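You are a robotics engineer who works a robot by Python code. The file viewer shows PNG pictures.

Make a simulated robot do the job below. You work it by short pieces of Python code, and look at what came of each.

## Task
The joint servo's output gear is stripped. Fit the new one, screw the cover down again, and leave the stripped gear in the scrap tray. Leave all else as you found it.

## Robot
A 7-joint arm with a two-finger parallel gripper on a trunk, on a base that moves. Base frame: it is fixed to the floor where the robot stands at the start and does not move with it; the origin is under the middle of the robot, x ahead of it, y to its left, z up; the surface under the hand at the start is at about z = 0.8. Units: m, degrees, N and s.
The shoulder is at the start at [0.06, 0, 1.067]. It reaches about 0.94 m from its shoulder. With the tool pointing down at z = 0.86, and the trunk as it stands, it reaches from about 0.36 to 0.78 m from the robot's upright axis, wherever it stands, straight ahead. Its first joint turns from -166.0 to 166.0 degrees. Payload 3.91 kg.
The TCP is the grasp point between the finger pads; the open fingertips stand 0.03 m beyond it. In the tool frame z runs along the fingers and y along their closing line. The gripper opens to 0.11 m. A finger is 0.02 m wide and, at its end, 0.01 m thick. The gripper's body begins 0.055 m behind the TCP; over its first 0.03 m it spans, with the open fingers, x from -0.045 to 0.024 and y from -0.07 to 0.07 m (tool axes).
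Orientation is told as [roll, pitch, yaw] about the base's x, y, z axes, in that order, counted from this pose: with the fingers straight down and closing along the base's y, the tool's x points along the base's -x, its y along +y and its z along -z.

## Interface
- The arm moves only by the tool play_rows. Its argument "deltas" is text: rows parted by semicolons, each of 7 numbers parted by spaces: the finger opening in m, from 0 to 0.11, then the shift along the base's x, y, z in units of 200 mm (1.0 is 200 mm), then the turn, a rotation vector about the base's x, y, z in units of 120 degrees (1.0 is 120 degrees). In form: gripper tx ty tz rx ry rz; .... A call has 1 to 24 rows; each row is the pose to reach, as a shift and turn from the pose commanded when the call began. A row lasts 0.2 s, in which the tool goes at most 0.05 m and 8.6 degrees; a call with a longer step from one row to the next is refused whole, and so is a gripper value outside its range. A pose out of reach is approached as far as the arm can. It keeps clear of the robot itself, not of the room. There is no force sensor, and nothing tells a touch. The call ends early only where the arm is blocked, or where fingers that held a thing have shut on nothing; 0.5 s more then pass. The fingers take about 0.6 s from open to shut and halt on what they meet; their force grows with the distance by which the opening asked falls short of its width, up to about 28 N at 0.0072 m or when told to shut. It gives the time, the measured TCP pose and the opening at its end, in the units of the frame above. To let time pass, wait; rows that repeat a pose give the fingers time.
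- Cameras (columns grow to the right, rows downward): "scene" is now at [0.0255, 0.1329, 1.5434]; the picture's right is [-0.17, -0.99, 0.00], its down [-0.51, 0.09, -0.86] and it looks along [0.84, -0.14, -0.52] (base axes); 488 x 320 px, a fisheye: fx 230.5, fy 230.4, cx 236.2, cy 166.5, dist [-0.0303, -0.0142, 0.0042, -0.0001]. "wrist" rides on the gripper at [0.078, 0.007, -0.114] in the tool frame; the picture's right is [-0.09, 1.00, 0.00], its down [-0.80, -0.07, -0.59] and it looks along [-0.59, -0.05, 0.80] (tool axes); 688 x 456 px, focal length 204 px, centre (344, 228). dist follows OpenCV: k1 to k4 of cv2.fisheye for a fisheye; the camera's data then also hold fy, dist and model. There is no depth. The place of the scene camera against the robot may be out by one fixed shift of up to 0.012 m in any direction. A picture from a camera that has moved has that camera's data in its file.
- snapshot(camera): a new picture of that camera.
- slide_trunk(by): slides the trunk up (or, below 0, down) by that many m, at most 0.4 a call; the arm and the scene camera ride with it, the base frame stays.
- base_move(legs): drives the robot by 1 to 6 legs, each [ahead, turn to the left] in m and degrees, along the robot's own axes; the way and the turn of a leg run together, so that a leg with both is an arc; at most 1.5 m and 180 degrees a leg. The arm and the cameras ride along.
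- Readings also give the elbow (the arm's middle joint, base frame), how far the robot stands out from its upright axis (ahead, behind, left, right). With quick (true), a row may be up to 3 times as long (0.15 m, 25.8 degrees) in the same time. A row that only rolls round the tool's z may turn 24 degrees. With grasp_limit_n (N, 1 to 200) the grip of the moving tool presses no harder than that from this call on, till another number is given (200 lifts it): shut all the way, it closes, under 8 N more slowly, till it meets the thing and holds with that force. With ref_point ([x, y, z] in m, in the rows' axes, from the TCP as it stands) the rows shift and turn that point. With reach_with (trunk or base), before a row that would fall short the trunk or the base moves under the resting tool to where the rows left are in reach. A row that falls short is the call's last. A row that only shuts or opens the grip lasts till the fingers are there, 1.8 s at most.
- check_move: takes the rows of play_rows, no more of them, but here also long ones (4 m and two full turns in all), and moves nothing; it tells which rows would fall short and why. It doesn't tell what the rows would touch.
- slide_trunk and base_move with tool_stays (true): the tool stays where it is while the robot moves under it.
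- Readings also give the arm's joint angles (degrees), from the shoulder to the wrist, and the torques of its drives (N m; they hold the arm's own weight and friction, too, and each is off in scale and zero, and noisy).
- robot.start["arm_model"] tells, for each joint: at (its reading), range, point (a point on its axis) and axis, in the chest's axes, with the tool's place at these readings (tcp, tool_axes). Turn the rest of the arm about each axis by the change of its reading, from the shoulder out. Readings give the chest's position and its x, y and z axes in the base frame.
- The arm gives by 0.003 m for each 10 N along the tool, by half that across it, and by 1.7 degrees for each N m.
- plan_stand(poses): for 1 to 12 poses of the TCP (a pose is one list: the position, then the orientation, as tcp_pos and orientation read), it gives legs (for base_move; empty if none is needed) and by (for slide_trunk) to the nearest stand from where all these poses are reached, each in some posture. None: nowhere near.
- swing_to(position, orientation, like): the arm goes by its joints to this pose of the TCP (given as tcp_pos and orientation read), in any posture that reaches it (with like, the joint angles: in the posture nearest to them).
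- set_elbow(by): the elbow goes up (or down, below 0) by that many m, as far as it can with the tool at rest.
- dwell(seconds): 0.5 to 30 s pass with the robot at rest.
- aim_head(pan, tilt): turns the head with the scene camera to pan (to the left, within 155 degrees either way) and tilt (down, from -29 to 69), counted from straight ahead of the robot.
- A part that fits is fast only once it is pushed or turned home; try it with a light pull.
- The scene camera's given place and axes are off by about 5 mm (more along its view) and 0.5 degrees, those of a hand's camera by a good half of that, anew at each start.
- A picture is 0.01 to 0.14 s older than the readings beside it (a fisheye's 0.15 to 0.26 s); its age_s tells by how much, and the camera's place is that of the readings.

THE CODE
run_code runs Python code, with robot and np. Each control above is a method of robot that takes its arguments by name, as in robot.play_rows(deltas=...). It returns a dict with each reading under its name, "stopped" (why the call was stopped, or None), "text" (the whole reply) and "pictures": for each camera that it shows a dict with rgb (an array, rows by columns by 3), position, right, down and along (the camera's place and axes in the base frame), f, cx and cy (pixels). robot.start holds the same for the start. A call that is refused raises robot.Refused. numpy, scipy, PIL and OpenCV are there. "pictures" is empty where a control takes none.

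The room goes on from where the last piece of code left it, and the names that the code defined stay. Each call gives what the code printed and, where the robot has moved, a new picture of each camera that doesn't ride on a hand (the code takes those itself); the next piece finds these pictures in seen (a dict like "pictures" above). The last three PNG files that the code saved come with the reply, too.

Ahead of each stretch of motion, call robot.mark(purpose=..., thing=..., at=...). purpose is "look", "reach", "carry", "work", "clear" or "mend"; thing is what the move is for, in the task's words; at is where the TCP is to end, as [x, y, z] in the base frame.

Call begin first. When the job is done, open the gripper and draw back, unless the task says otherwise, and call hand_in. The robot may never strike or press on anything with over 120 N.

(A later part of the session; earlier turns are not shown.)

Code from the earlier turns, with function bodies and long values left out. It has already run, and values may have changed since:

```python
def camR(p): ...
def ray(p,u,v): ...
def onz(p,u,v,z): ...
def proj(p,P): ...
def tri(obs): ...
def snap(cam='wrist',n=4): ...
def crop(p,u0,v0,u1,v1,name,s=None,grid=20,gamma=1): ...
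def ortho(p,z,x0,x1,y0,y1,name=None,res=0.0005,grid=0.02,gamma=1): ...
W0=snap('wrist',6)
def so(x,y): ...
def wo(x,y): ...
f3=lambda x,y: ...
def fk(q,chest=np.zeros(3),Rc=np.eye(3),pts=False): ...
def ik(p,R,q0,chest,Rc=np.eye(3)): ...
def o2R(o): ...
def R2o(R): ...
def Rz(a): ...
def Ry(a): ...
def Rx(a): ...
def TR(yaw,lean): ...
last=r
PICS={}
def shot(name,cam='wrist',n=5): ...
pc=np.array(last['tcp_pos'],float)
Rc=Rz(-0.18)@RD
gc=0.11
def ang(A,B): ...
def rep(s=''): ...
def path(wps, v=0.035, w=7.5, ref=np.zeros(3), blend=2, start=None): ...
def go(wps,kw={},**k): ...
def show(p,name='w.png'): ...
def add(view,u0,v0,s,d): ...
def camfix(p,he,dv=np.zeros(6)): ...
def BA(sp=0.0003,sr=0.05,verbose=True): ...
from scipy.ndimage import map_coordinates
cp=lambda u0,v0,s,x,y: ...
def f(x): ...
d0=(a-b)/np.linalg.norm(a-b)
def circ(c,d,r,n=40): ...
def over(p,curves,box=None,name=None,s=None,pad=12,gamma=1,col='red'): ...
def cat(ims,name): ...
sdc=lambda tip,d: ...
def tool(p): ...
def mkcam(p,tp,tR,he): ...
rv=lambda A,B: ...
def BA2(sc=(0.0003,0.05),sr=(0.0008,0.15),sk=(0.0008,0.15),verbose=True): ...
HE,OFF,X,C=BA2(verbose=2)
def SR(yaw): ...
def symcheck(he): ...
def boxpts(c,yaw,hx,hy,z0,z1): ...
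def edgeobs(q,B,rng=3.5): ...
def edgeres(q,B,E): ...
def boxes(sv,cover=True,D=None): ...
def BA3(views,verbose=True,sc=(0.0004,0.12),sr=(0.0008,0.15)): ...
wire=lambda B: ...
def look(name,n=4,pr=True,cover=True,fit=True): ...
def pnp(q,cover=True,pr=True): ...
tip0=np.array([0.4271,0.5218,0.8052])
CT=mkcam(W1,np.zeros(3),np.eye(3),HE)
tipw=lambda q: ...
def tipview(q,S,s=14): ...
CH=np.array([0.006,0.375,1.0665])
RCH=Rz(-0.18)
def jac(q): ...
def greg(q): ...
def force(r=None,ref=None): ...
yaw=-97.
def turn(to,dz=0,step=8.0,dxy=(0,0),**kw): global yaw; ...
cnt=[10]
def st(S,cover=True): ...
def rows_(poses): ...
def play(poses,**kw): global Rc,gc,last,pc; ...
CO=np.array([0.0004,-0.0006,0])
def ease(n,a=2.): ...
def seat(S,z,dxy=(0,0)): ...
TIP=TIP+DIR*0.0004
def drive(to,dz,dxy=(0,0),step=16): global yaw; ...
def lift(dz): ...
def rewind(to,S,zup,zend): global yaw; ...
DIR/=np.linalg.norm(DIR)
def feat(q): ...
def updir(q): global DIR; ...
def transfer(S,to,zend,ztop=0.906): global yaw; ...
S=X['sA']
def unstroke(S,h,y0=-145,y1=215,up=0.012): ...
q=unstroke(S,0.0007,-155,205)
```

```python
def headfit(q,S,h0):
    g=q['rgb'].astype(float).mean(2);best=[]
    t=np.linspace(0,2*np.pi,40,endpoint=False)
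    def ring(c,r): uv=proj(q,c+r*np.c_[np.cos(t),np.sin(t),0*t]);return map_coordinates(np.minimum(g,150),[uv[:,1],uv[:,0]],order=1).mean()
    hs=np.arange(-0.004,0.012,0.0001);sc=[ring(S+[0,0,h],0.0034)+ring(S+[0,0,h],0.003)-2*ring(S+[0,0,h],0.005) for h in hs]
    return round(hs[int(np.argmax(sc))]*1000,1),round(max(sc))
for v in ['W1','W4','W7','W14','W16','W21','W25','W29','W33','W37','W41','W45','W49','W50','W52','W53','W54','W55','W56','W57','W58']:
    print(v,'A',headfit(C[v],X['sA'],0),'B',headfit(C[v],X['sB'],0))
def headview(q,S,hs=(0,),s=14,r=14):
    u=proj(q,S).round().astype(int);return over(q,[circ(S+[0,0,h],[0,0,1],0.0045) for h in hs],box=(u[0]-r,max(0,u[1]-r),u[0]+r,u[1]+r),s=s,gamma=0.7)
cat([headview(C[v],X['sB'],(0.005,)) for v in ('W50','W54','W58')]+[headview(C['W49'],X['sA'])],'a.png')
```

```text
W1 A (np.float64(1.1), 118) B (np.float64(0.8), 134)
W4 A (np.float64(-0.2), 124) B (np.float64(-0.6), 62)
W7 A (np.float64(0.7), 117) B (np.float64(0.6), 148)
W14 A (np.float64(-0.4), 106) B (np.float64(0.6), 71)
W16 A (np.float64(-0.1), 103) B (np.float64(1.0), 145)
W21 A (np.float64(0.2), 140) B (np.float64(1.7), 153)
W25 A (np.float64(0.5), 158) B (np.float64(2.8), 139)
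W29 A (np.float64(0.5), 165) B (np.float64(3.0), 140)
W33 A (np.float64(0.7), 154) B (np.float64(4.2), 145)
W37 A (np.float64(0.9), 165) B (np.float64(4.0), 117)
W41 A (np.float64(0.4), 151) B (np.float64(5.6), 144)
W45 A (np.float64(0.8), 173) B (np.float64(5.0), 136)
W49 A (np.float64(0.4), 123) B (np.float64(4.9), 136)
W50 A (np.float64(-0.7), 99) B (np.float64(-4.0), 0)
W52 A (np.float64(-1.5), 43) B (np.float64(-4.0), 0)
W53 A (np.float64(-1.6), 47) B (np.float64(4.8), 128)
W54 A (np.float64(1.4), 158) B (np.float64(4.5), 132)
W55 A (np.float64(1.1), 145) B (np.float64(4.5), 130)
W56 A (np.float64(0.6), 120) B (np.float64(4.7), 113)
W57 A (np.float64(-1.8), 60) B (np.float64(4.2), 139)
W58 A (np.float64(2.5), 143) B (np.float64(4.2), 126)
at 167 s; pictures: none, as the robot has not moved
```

```python
los=(TIP-CT['position'])/np.linalg.norm(TIP-CT['position'])
TIP=TIP+los*0.0022
for k in range(3):
    TIP=TIP+los*0.0002; updir(q); q=unstroke(S,0.0014+0.00075*k,-155,205,up=0.014); print('head',headfit(q,S,0),headfit(q,X['sB'],0))
```

```text
W59 t 172.7 yaw -155 tip-S [-0.3 -1.6  3.4] cmd-S [ 0.4 -0.6  4.4] F [-0.06 -0.06  0.41 -0.02] rot [-0.07  0.13 -0.05] w 0.0316 j7 171.8
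W60 t 173.5 yaw -155 tip-S [ 0.6 -0.5 -0.9] cmd-S [ 0.6  0.4 -3.6] F [0.33 0.01 8.17 0.03] rot [-0.09 -0.19 -0.02] w 0.0316 j7 172.1
W61 t 178.7 yaw 205 tip-S [ 1.2 -0.1 -0.9] cmd-S [ 0.4 -0.6 -2.8] F [ 0.9   0.7   8.89 -0.04] rot [ 0.19 -0.38 -0.1 ] w 0.0316 j7 -150.6
W62 t 179.6 yaw 205 tip-S [-0.7 -0.7 11.1] cmd-S [ 0.4 -0.6 11.2] F [ 0.28  0.25  0.48 -0.01] rot [ 0.07 -0.09 -0.04] w 0.0316 j7 -151.1
[161.04 216.81]
head (np.float64(3.3), 128) (np.float64(4.9), 130)
W63 t 184.7 yaw -155 tip-S [-0.5 -1.5  5.2] cmd-S [ 0.4 -0.6  5.1] F [ 0.06 -0.08  0.05  0.05] rot [ 0.04 -0.01  0.08] w 0.0316 j7 172.0
W64 t 185.7 yaw -155 tip-S [ 0.4 -0.6 -0.2] cmd-S [ 0.7  0.3 -2.9] F [-0.11 -0.05  8.34 -0.02] rot [ 0.04 -0.1   0.11] w 0.0316 j7 172.3
W65 t 190.9 yaw 205 tip-S [2.2 0.3 0.4] cmd-S [ 0.4 -0.6 -2. ] F [0.87 1.58 9.03 0.03] rot [ 0.14 -0.55 -0.16] w 0.0316 j7 -150.8
W66 t 191.8 yaw 205 tip-S [ 0.4 -2.3 11.1] cmd-S [ 0.4 -0.6 12. ] F [ 0.07  0.12  0.4  -0.01] rot [-0.25 -0.06  0.15] w 0.0316 j7 -151.3
[160.63 215.88]
head (np.float64(3.7), 130) (np.float64(4.4), 123)
W67 t 197.0 yaw -155 tip-S [-1.5 -0.2  5.2] cmd-S [ 0.4 -0.6  5.9] F [ 0.11  0.16 -0.1  -0.04] rot [-0.    0.11 -0.16] w 0.0316 j7 172.6
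W68 t 197.9 yaw -155 tip-S [ 1.5 -0.3  0.9] cmd-S [ 1.3 -0.5 -2.1] F [-0.1   0.61  8.93 -0.03] rot [ 0.14 -0.07 -0.02] w 0.0316 j7 172.4
W69 t 203.1 yaw 205 tip-S [ 1.9 -0.   2.1] cmd-S [ 0.4 -0.6 -1.3] F [ 0.6   0.19  9.97 -0.02] rot [ 0.08 -0.41 -0.2 ] w 0.0316 j7 -150.1
W70 t 204.0 yaw 205 tip-S [-0.3 -0.9 11.2] cmd-S [ 0.4 -0.6 12.7] F [ 0.03  0.13  0.6  -0.04] rot [ 0.07 -0.15 -0.1 ] w 0.0316 j7 -150.6
[160.08 215.23]
head (np.float64(4.2), 140) (np.float64(4.4), 133)
at 204 s; pictures: scene, a.png
```

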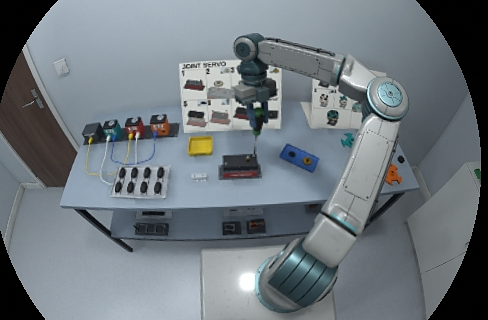

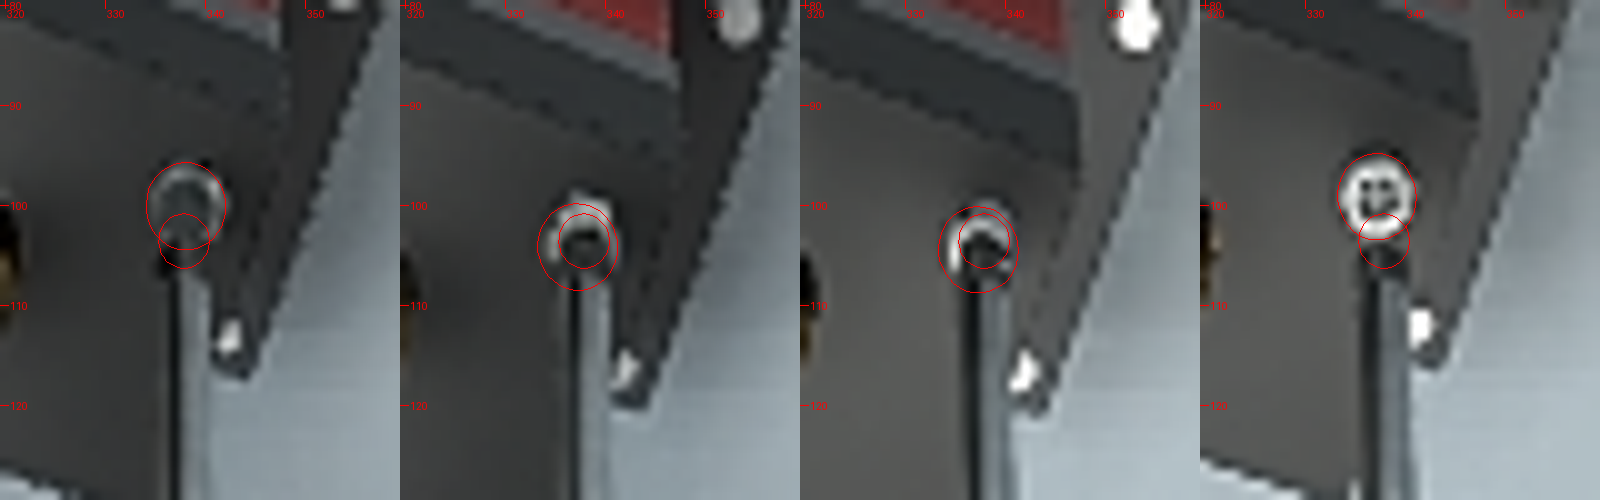

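```python
TIP=TIP-0.0015*np.array([DIR[2],0,-DIR[0]])
for h in (0.0039,0.0044):
    TIP=TIP+DIR*0.0002; updir(q); q=unstroke(S,h,-155,205,up=0.015); print('head',headfit(q,S,0),headfit(q,X['sB'],0))
over(q,sdc(tipw(q),q['tR']@DIR),box=(295,85,385,255),s=6,gamma=0.7,name='b.png');print(TIP,DIR)
```

```text
W71 t 209.2 yaw -155 tip-S [-0.8 -1.1  6.4] cmd-S [ 0.4 -0.6  6.9] F [-0.15  0.32  0.83 -0.01] rot [ 0.09 -0.04 -0.1 ] w 0.0316 j7 173.0
W72 t 210.0 yaw -155 tip-S [-0.  -0.9  1.9] cmd-S [ 0.9  0.1 -1.1] F [-0.67 -0.56  7.13  0.03] rot [-0.05  0.09  0.1 ] w 0.0316 j7 172.3
W73 t 215.2 yaw 205 tip-S [ 0.9 -0.8  2.1] cmd-S [ 0.4 -0.6 -0.3] F [0.05 0.07 6.55 0.04] rot [-0.1  -0.32 -0.06] w 0.0316 j7 -150.6
W74 t 216.1 yaw 205 tip-S [ 0.  -1.2 13.8] cmd-S [ 0.4 -0.6 14.7] F [0.13 0.28 0.19 0.04] rot [ 0.03 -0.23 -0.02] w 0.0316 j7 -151.2
[159.93 214.26]
head (np.float64(5.8), 121) (np.float64(4.5), 130)
W75 t 221.4 yaw -155 tip-S [-1.1 -0.3  6.8] cmd-S [ 0.4 -0.6  7.4] F [-0.26  0.21  0.03 -0.06] rot [0.03 0.19 0.14] w 0.0316 j7 172.0
W76 t 222.2 yaw -155 tip-S [ 0.7 -0.6  2.4] cmd-S [ 1.  -0.4 -0.6] F [-0.62  0.13  8.13  0.02] rot [0.04 0.11 0.22] w 0.0316 j7 172.1
W77 t 227.5 yaw 205 tip-S [ 0.5 -0.9  1.6] cmd-S [ 0.4 -0.6  0.2] F [ 0.22  0.88  5.33 -0.07] rot [ 0.13 -0.28  0.11] w 0.0316 j7 -150.2
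W78 t 228.5 yaw 205 tip-S [-0.3 -2.6 14.2] cmd-S [ 0.4 -0.6 15.2] F [ 0.05  0.31  1.18 -0.04] rot [-0.13 -0.15  0.02] w 0.0316 j7 -150.6
[159.94 213.6 ]
head (np.float64(4.8), 131) (np.float64(4.5), 117)
b.png (295, 85, 385, 255) 6
[ 0.0519 -0.0009  0.1712] [ 0.2818 -0.004   0.9595]
at 229 s; pictures: scene, a.png, b.png
```

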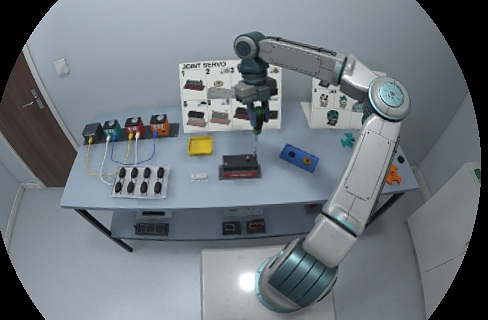

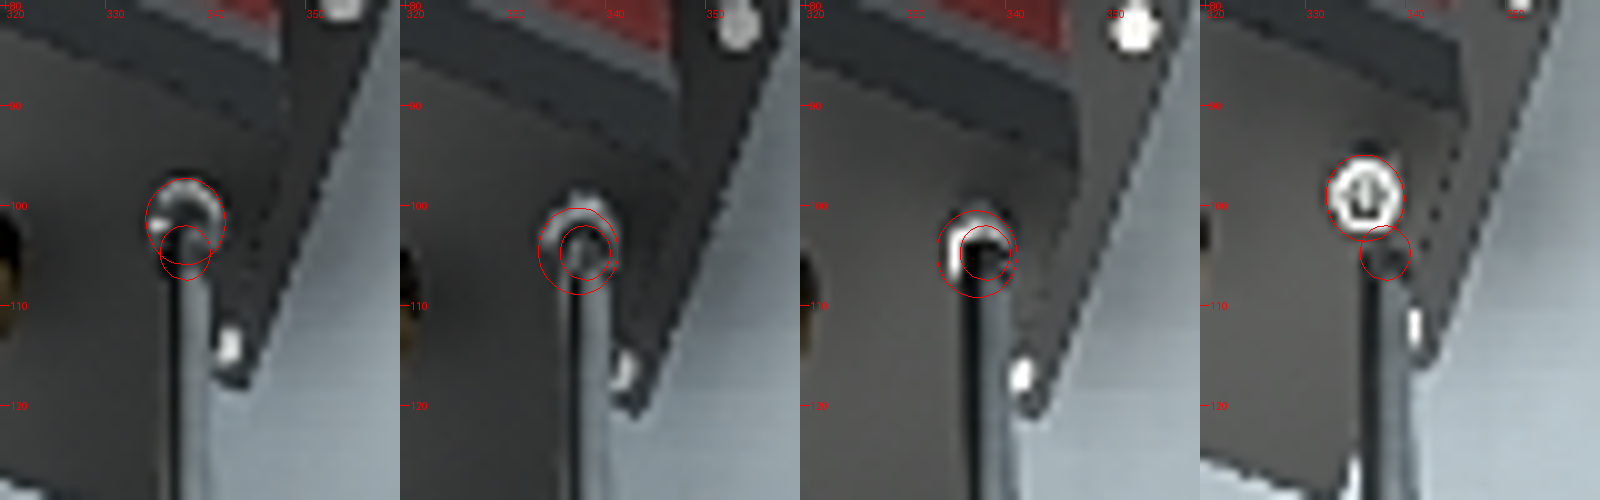

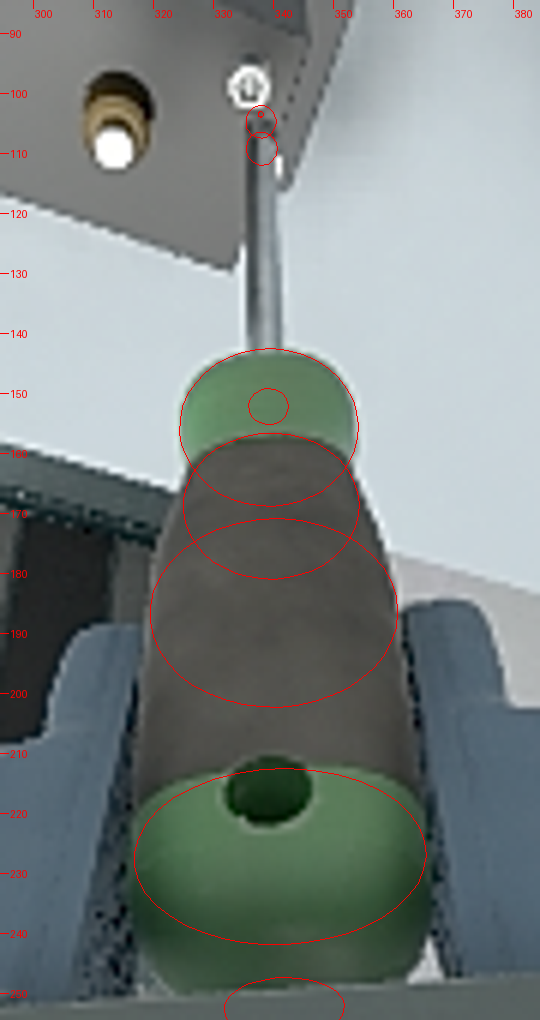

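```python
DIR=np.array([0.287,-0.004,0.958]);DIR/=np.linalg.norm(DIR)
LR=TR(-97.6,67.3);LP=np.array([0.4040,0.3445,0.8232]);tl=LP+LR@TIP;print(tl,tl-LR@DIR*0.18)
robot.mark(purpose='carry',thing='screwdriver back to the bench',at=list(LP))
sm=lambda u:(lambda u:u*u*(3-2*u))(np.clip(u,0,1))
t0=pc+Rc@TIP;P=[]
for s in ease(24,3.5):
    y=205+(-97.6-205)*np.mean(np.clip((s+np.linspace(-.1,.1,11)*min(1,s*5))/0.84,0,1));l=-16.4+(64+16.4)*np.mean(np.clip((s+np.linspace(-.1,.1,11)*min(1,(1-s)*5)-0.68)/0.32,0,1))
    t=t0+(tl-t0)*sm((s-0.08)/0.6);t[2]=t0[2]+(0.915-t0[2])*sm(s/0.15)+(tl[2]+0.016-0.915)*sm((s-0.62)/0.42)
    R=TR(y,l);P.append((t-R@TIP,R,0))
print(np.round([ang(P[i][1],P[i+1][1]) for i in range(23)]),np.round([np.linalg.norm(P[i][0]-P[i+1][0]) for i in range(23)],3),P[-1][0])
ck=robot.check_move(deltas=rows_(P))['text'];print(ck)
if ck.startswith('every'):
    play(P,quick=True);rep();q=look('W80');print(tipw(q));show(q)
    cat([over(q,[circ(X[k]+[0,0,0.0045],[0,0,1],0.0045) for k in ('sA','sB')],s=10),over(q,sdc(tipw(q),q['tR']@DIR),box=(295,85,385,255),s=6,gamma=0.7)],'a.png')
```

```text
[0.4267 0.521  0.805 ] [0.4037 0.3435 0.8239]
[ 8. 13. 17. 17. 17. 17. 17. 17. 17. 17. 17. 17. 17. 17. 18. 19. 18. 16.
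 14. 12.  9.  6.  2.] [0.003 0.008 0.011 0.007 0.01  0.012 0.014 0.015 0.016 0.015 0.014 0.012
 0.008 0.004 0.018 0.031 0.044 0.051 0.052 0.05  0.037 0.022 0.009] [0.4042 0.3458 0.8518]
every row is in reach
 t 234.5 tcp [0.4035, 0.3442, 0.8496] [0.4, 63.9, -97.0] w 0.0316 err mm [-0.7 -1.6 -2.2] deg [-0.12 -0.16  0.24] q [77.8, 67.5, 49.8, 126.1, 12.2, 38.0, 49.1] tau [0.0, -18.25, 7.16, 0.43, 0.49, 0.75, 0.06]
pnp n 155 rms 0.35 [0.89 0.   0.18] [-0.03 -0.01 -0.02] W80 true-cmd mm [-1.  -1.8 -1.3] deg [-0.2  -0.21  0.21]
[0.4251 0.5192 0.8215]
at 235 s; pictures: scene, w.png, a.png
```

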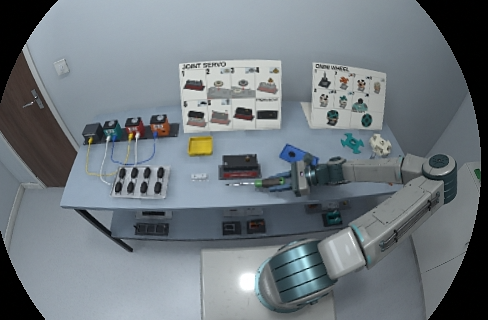

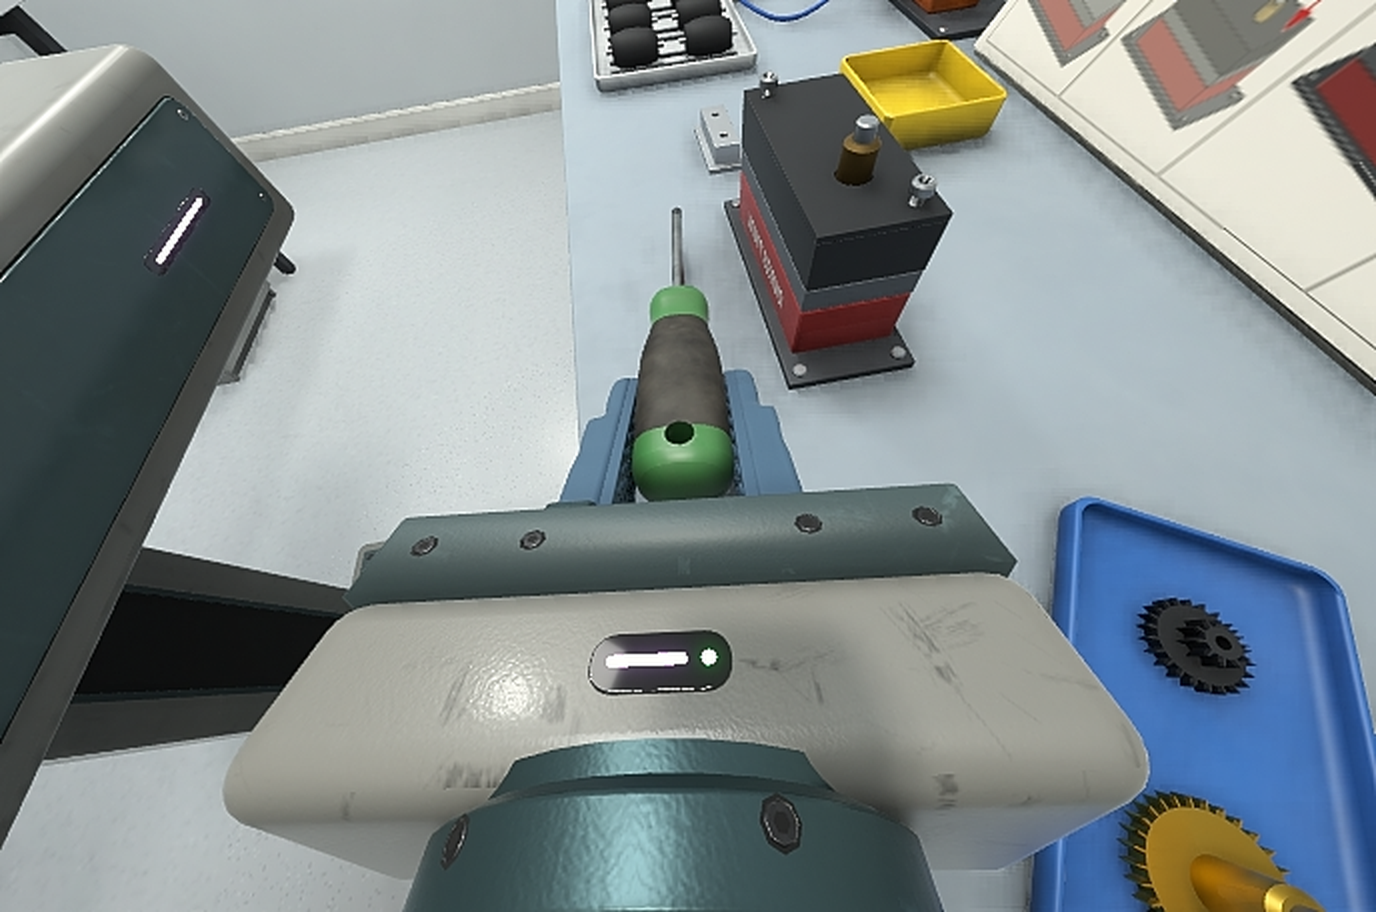

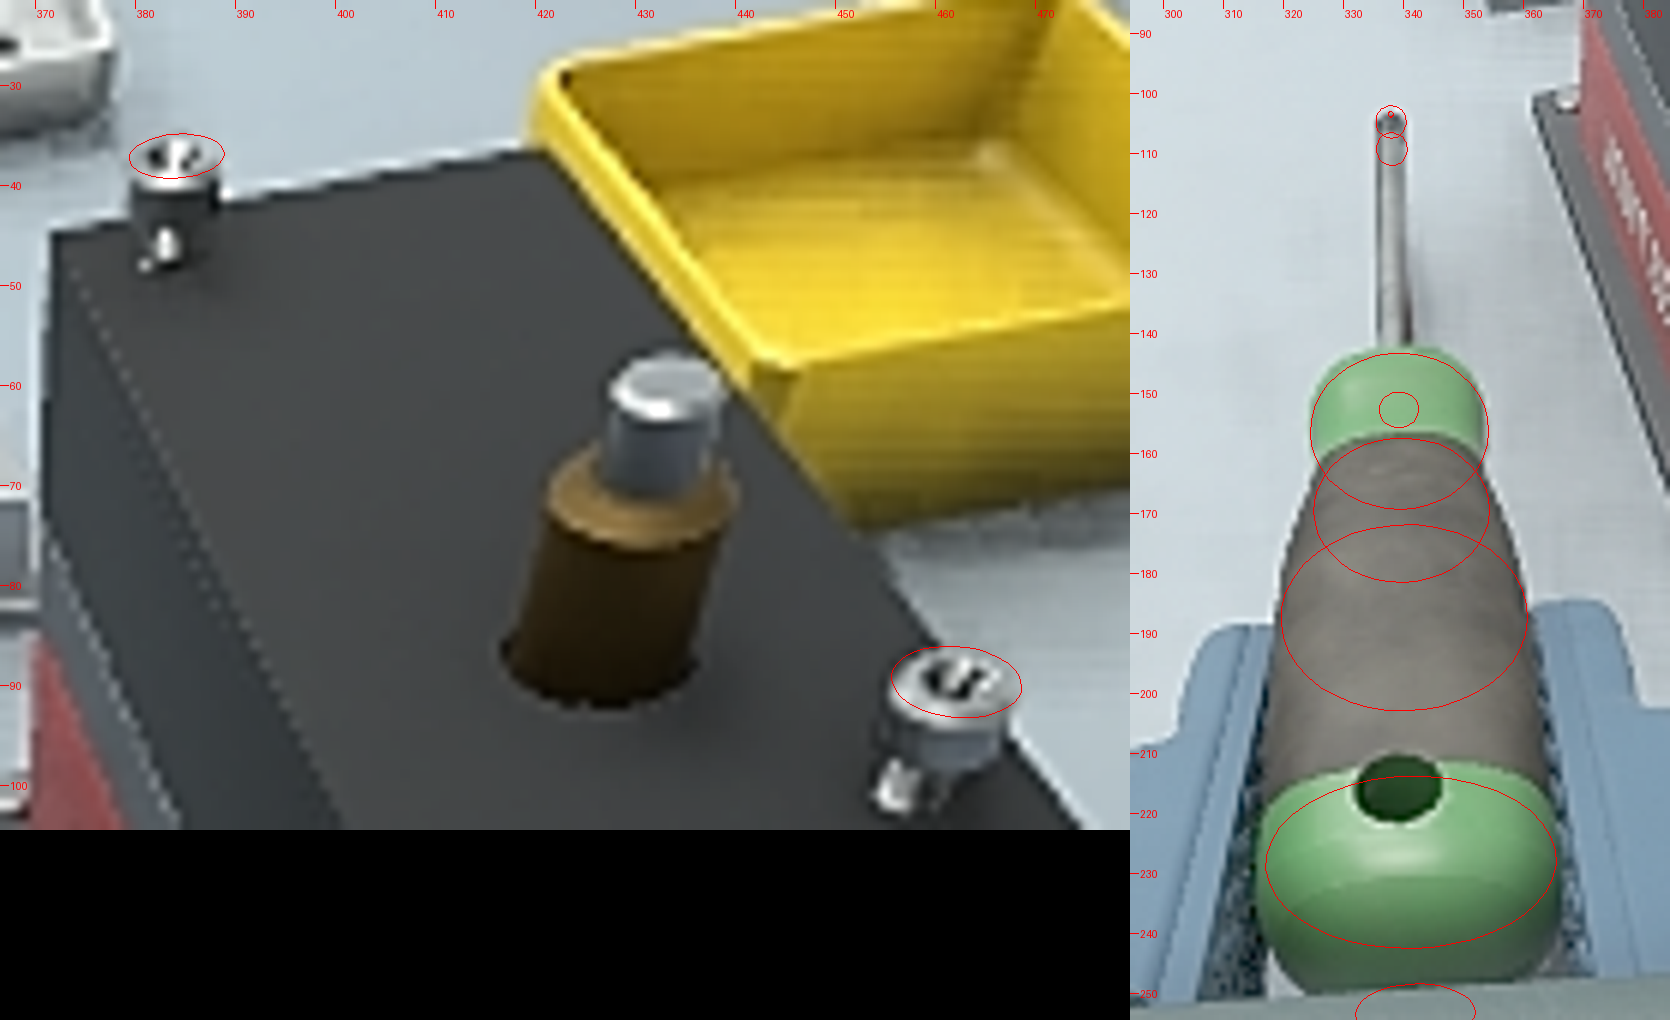

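```python
print(last['elbow'],fk(last['joint angles'],CH,RCH,True)[2],force())
print(tri([(C['W1'],687.5-1370/2,455.5-466/2),(W0,533/2,378/2)]))
S8=shot('S8','scene',8)
cat([over(PICS[v],[],box=(260,100,488,260),s=4) for v in ['S7','S8']],'b.png')
```

```text
[0.1681, 0.0223, 1.1927] [[0.066  0.3747 0.9066]
 [0.066  0.3747 1.0666]
 [0.088  0.2717 1.1103]
 [0.1693 0.0283 1.1894]
 [0.2526 0.051  1.1087]
 [0.3791 0.1618 0.9404]
 [0.3873 0.2242 0.9095]] [0.7  0.11 0.08 0.2 ]
(array([ 0.4407, -0.0185,  0.9369]), [array([-4.5, -8.4]), array([2. , 9.4])])
at 235 s; pictures: b.png
```

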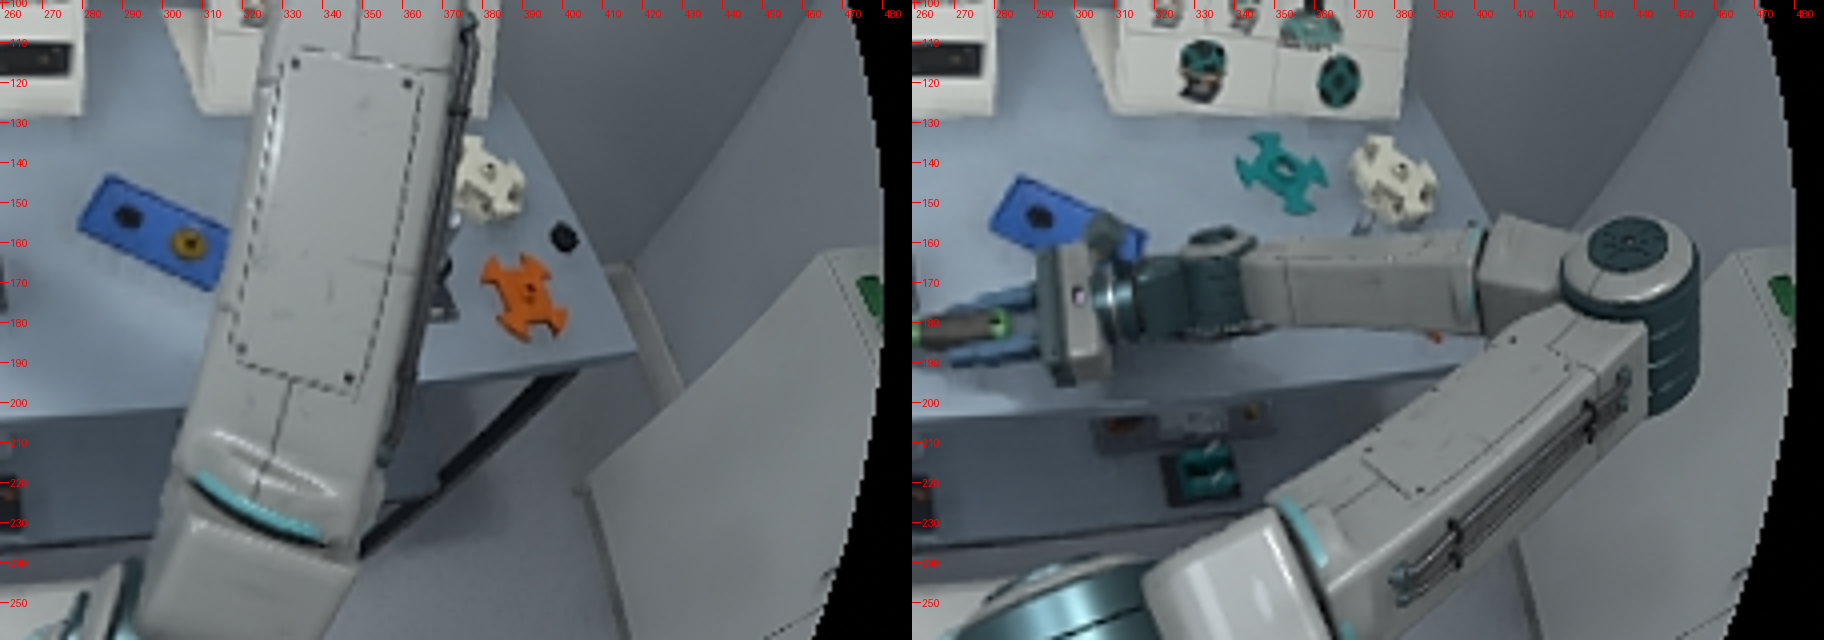

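```python
go([(LP+[0.001,0.001,0.001],LR,0,0.008)]);print(force())
q=look('W81')
robot.mark(purpose='clear',thing='screwdriver',at=[0.41,0.345,0.88])
play([(pc,Rc,0.036),(pc,Rc,0.046)]);q=look('W82')
over(q,sdc(tip0,d0),box=(280,85,400,255),s=5,name='b.png')
S=X['sA']
robot.mark(purpose='reach',thing='right cover screw',at=[S[0],S[1],0.902])
go([([0.405,0.34,0.875],TR(-97,56),0.046),([0.45,0.37,0.93],TR(-93,25),0.034),([S[0],S[1],0.932],TR(-90,0),0.026),([S[0],S[1],0.915],TR(-90,0),0.024,0.01)])
q=look('W83');show(q)
def zoom(q,curves,name='a.png',box=(290,120,400,230),s=8): return over(q,curves,box=box,s=s,name=name,gamma=0.8)
up=[0,0,1]
zoom(q,[circ(S+[0,0,0.004],up,0.0045),circ(q['tp']+q['tR']@[0,0,0.03],up,0.001)])
```

```text
t 235.9 tcp [0.404, 0.345, 0.8233] [-0.2, 67.1, -97.7] w 0.0316 err mm [-1.  -0.5 -0.9] deg [-0.19  0.1   0.08] q [77.3, 73.2, 47.4, 123.2, 11.4, 38.9, 46.6] tau [-0.05, -18.46, 7.15, 0.7, 0.53, 0.94, 0.05]
[ 0.84  0.76 -0.45  0.19]
pnp n 163 rms 0.30 [ 0.37 -0.24 -0.76] [-0.08 -0.01 -0.03] W81 true-cmd mm [-1.3 -0.6 -0.5] deg [-0.25  0.12 -0.02]
pnp n 152 rms 0.40 [ 0.39 -0.22 -0.71] [-0.12 -0.01 -0.01] W82 true-cmd mm [-1.3 -0.8 -0.5] deg [-0.3   0.13  0.01]
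b.png (280, 85, 400, 255) 5
 t 240.0 tcp [0.5075, 0.4169, 0.9149] [0.2, 0.2, -90.1] w 0.0238 err mm [-0.3 -0.1 -0.1] deg [ 0.2 -0.2 -0.1] q [12.4, 29.6, 21.8, 117.1, -17.8, 36.2, 111.2] tau [0.43, -17.26, 1.52, -5.57, 0.05, -0.07, -0.03]
pnp n 73 rms 0.18 [ 0.01 -1.09 -0.87] [-0.04 -0.   -0.04] W83 true-cmd mm [-0.2 -1.2 -0.9] deg [ 0.18 -0.23 -0.15]
a.png (290, 120, 400, 230) 8
at 240 s; pictures: scene, b.png, w.png, a.png
```

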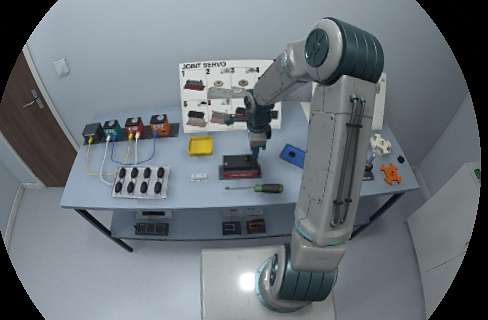

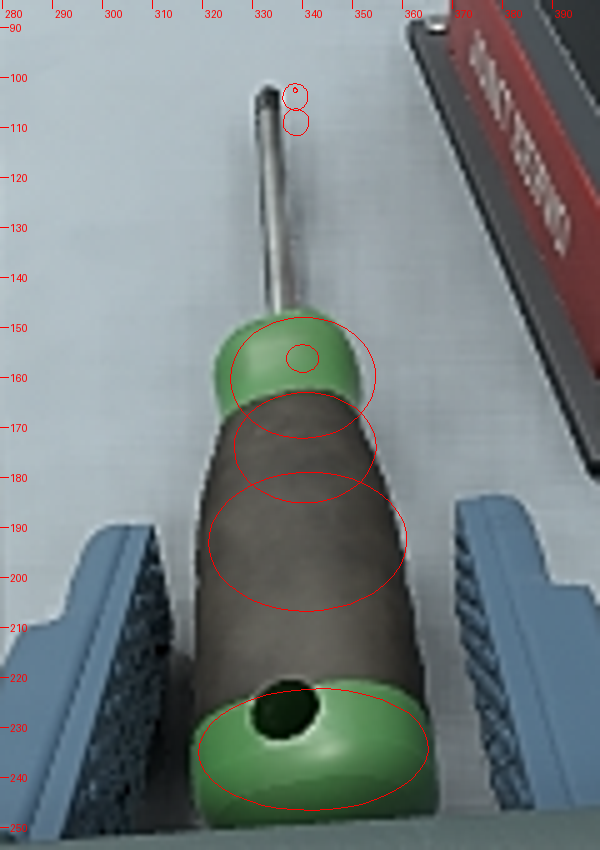

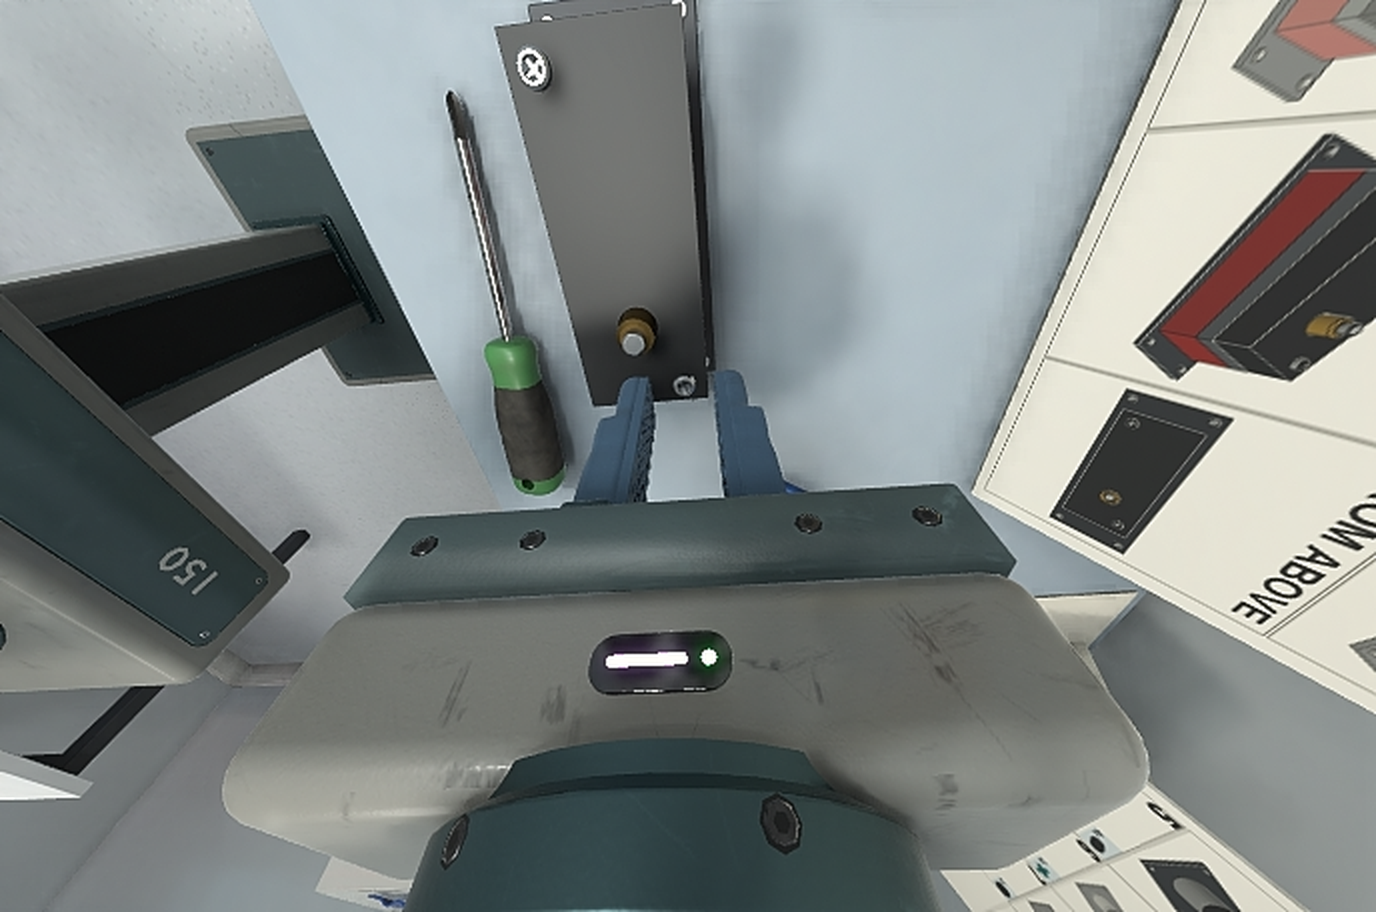

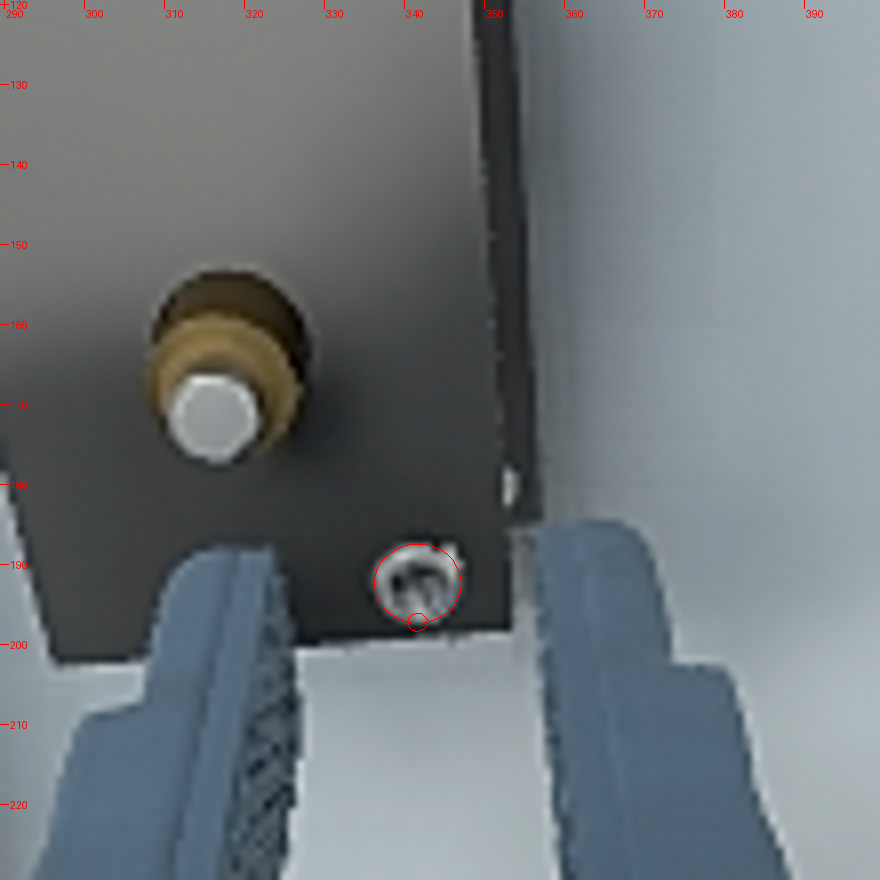

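```python
R90=TR(-90,0);FT=np.array([0,0,0.03])
def mv(p,g=None,v=0.006,R=None,**kw): return play(path([(np.array(p,float),Rc if R is None else R,gc if g is None else g,v)],blend=1.5),**kw)
def st2(cover=True,fit=True):
    cnt[0]+=1;q=look('W%d'%cnt[0],n=3,pr=False,cover=cover,fit=fit);q['F']=force(ref=FT)
    print('W%d t %.1f'%(cnt[0],last['clock']),'tips',q['tp']+q['tR']@FT,'err',((q['tp']+q['tR']@FT-pc-Rc@FT)*1000).round(1),'F',q['F'],'rot',np.degrees(rv(q['tR'],Rc)).round(2),'w',last['width']);return q
cnt[0]=83
mv([S[0]+0.0001,S[1]+0.0006,0.9025],0.018);q=st2();ims=[zoom(q,[circ(S+[0,0,0.004],up,0.0045)],None,(310,160,380,230))]
play([(pc,Rc,0)],grasp_limit_n=10);q=st2();ims.append(zoom(q,[circ(S+[0,0,0.004],up,0.0045)],None,(310,160,380,230)))
HEAD=q['tR'].T@(S+[0,0,0.004]-q['tp']);print(HEAD)
robot.mark(purpose='work',thing='right cover screw',at=list(pc+[0,0,0.02]))
mv(pc+[0,0,0.003],v=0.002);q=st2();ims.append(zoom(q,[circ(S+[0,0,0.004],up,0.0045)],None,(310,160,380,230)))
cat(ims,'a.png')
B=X['sB'];cat([ortho(C['W83'],B[2]+0.003,B[0]-.012,B[0]+.012,B[1]-.012,B[1]+.012,res=0.00004,grid=0.005),over(C['W83'],[],box=(210,35,250,85),s=14,gamma=0.6)],'b.png')
```

```text
W84 t 241.0 tips [0.5072 0.4169 0.8718] err [-0.7 -0.7 -0.7] F [-0.39  0.44  1.59  0.03] rot [ 0.15 -0.16 -0.22] w 0.0177
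W85 t 242.0 tips [0.5075 0.417  0.8714] err [-0.4 -0.6 -1.1] F [ 0.19  0.03  1.08 -0.03] rot [ 0.13 -0.23 -0.24] w 0.0078
[0.     0.0004 0.0236]
W86 t 242.9 tips [0.5075 0.4168 0.8743] err [-0.4 -0.8 -1.2] F [ 2.26  0.78 -0.05 -0.02] rot [ 0.16 -0.31 -0.15] w 0.0078
at 243 s; pictures: scene, a.png, b.png
```

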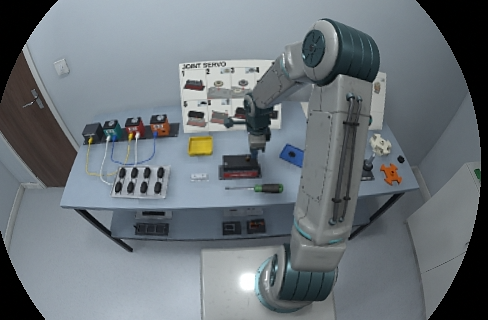

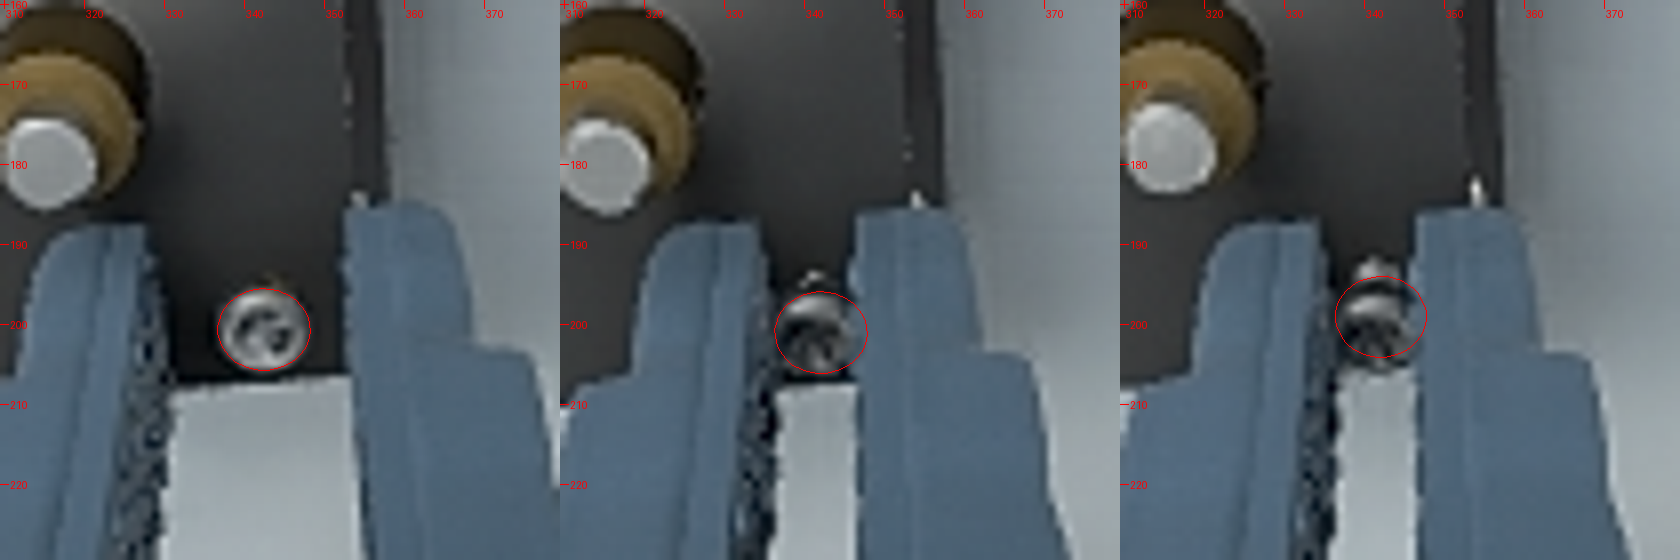

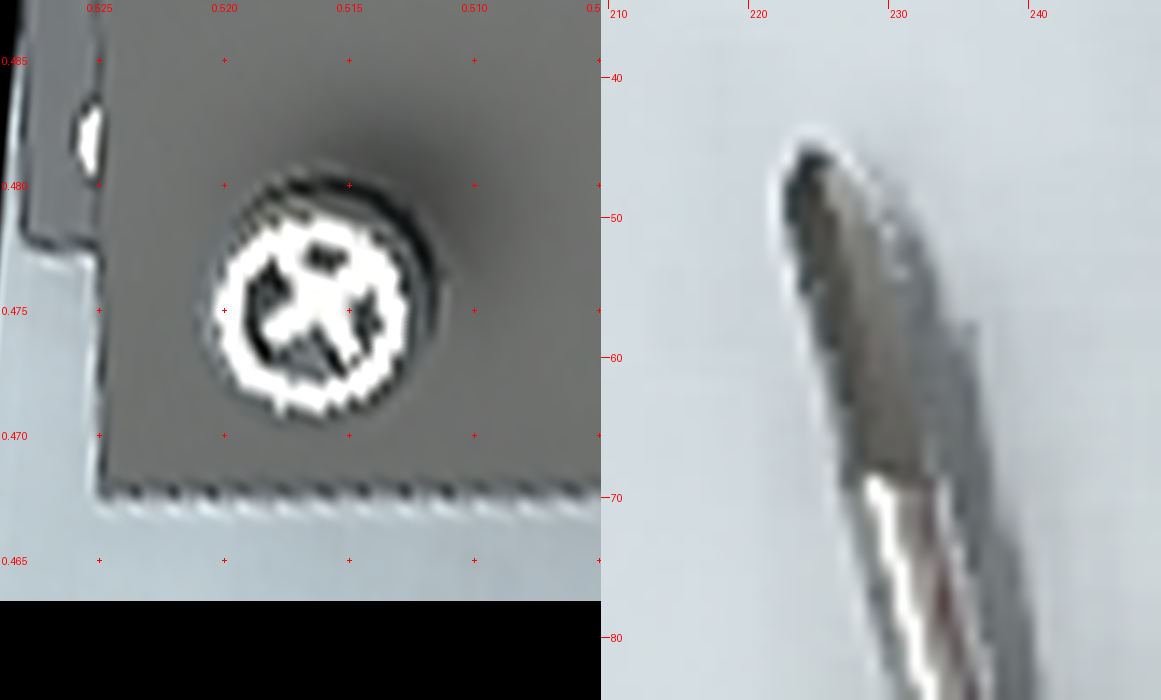

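```python
mv(pc+[0.0005,0.0002,0.012],v=0.003);q=st2();ims=[zoom(q,[circ(q['tp']+q['tR']@HEAD,up,0.0042)],None,(315,165,365,215),12)]
H=X['h2']
if last['width']>0.006:
    robot.mark(purpose='carry',thing='right cover screw to the screw block',at=[H[0],H[1],0.848])
    play(path([(pc+[0,0.001,0.024],R90,0,0.015),([0.48,0.585,0.935],R90,0),([H[0],H[1],0.895],R90,0,0.025),([H[0],H[1],0.864],R90,0,0.012)]))
    q=st2(fit=True);show(q)
    ims.append(zoom(q,[circ(q['tp']+q['tR']@HEAD,up,0.0042),circ(H,up,0.0025)],None,(315,165,365,215),12))
cat(ims,'a.png')
```

```text
W87 t 244.4 tips [0.5075 0.4172 0.8865] err [-1.  -0.6 -1. ] F [ 0.35  0.03 -0.46 -0.03] rot [ 0.17 -0.22 -0.24] w 0.0078
W88 t 247.4 tips [0.4698 0.6313 0.8322] err [-1.1 -0.4 -1.8] F [-0.3   0.19 -0.47  0.01] rot [ 0.08 -0.18 -0.2 ] w 0.0078
at 247 s; pictures: scene, w.png, a.png
```

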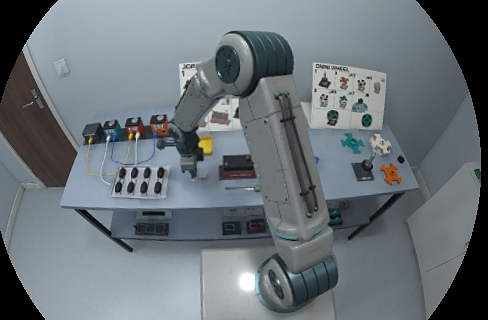

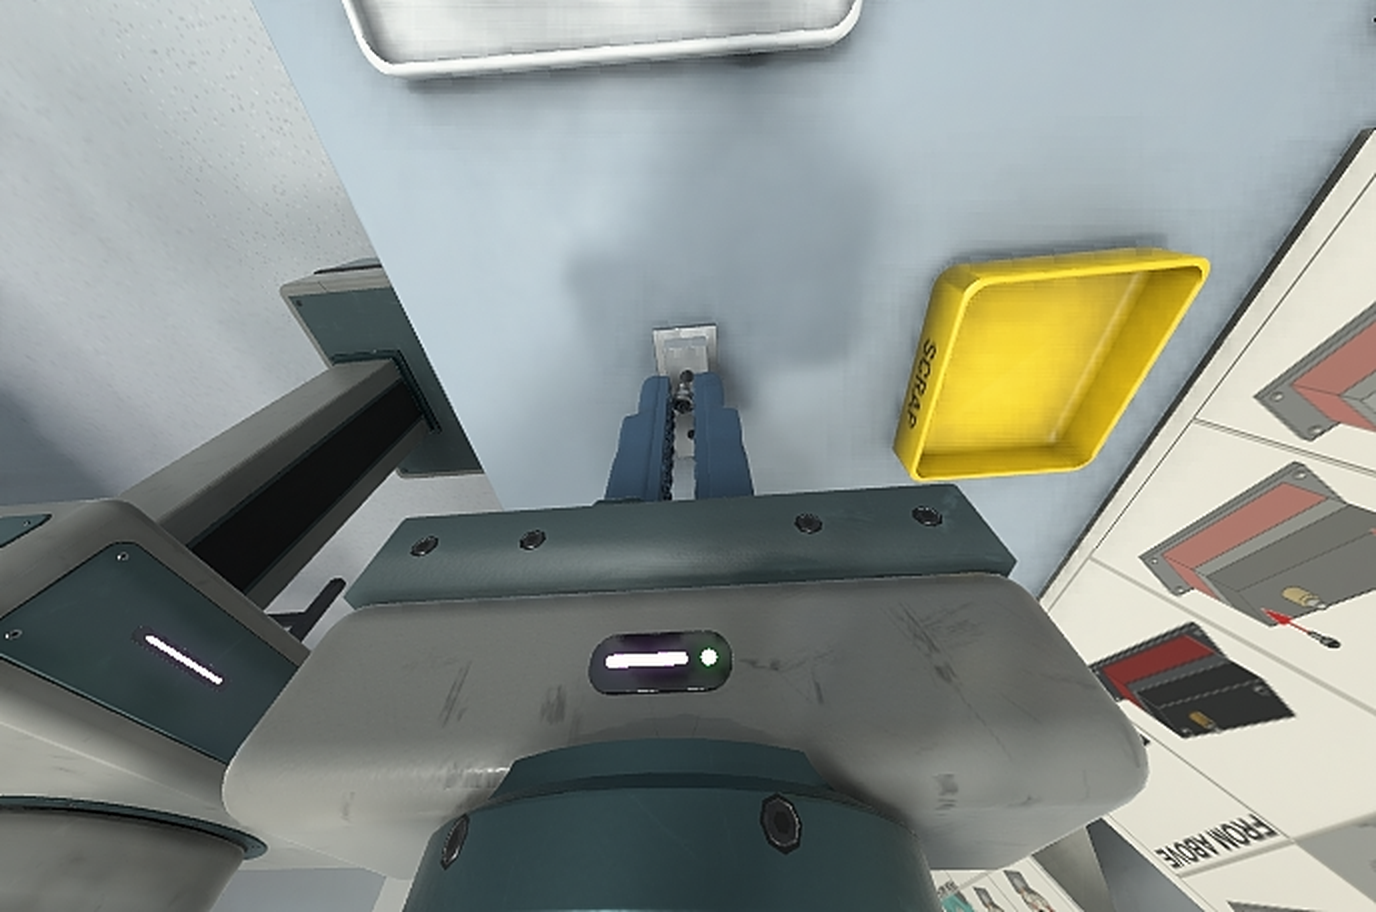

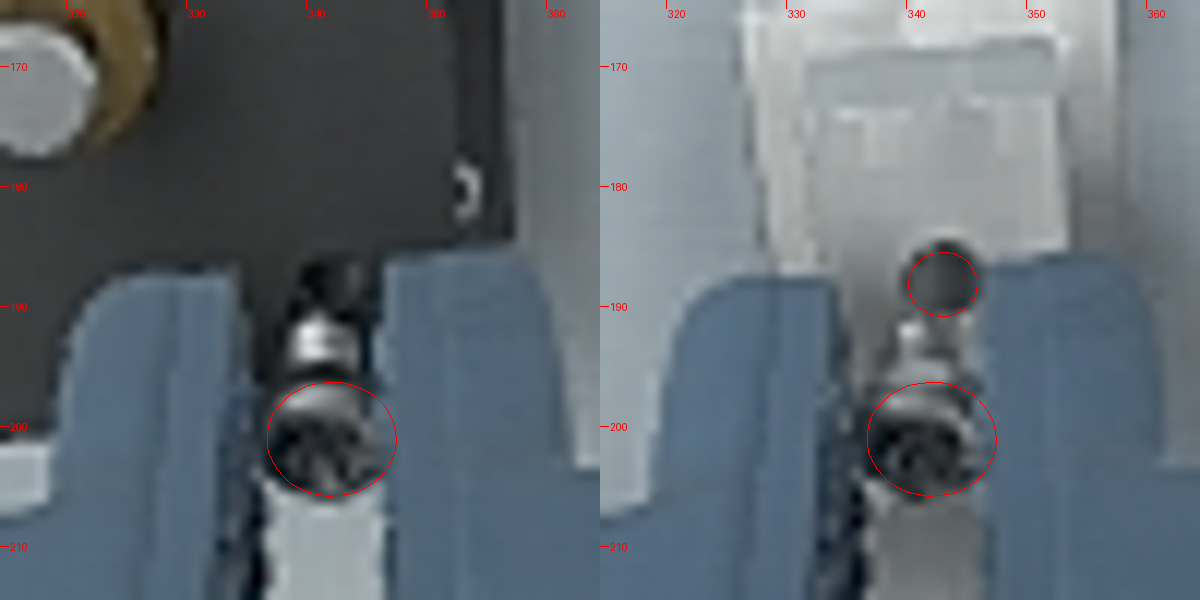

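```python
HEAD=np.array([0,0,0.0236]);END=HEAD+[0,0,0.0135]
def scv(q,H): return zoom(q,[circ(q['tp']+q['tR']@HEAD,up,0.0042),circ(q['tp']+q['tR']@END,up,0.0024),circ(H,up,0.0028)],None,(320,160,362,225),12)
mv(pc+[0.001,0.0007,-0.0075],v=0.004);q=st2(fit=False)
blk=lambda:boxpts((X['h1']+X['h2'])/2,0.2,0.009,0.029,0.8046,0.8166)[[4,5,6,7,4]]
cat([scv(q,H)]+[zoom(C[v],[blk(),circ(X['h1'],up,0.0028),circ(X['h2'],up,0.0028)],None,(320,160,362,235),12) for v in ('W88','W89')],'a.png')
```

```text
W89 t 248.3 tips [0.4706 0.6322 0.8264] err [-1.3 -0.2 -0.1] F [-0.78  0.08  0.99  0.03] rot [ 0.13 -0.26 -0.27] w 0.0078
at 248 s; pictures: scene, a.png
```

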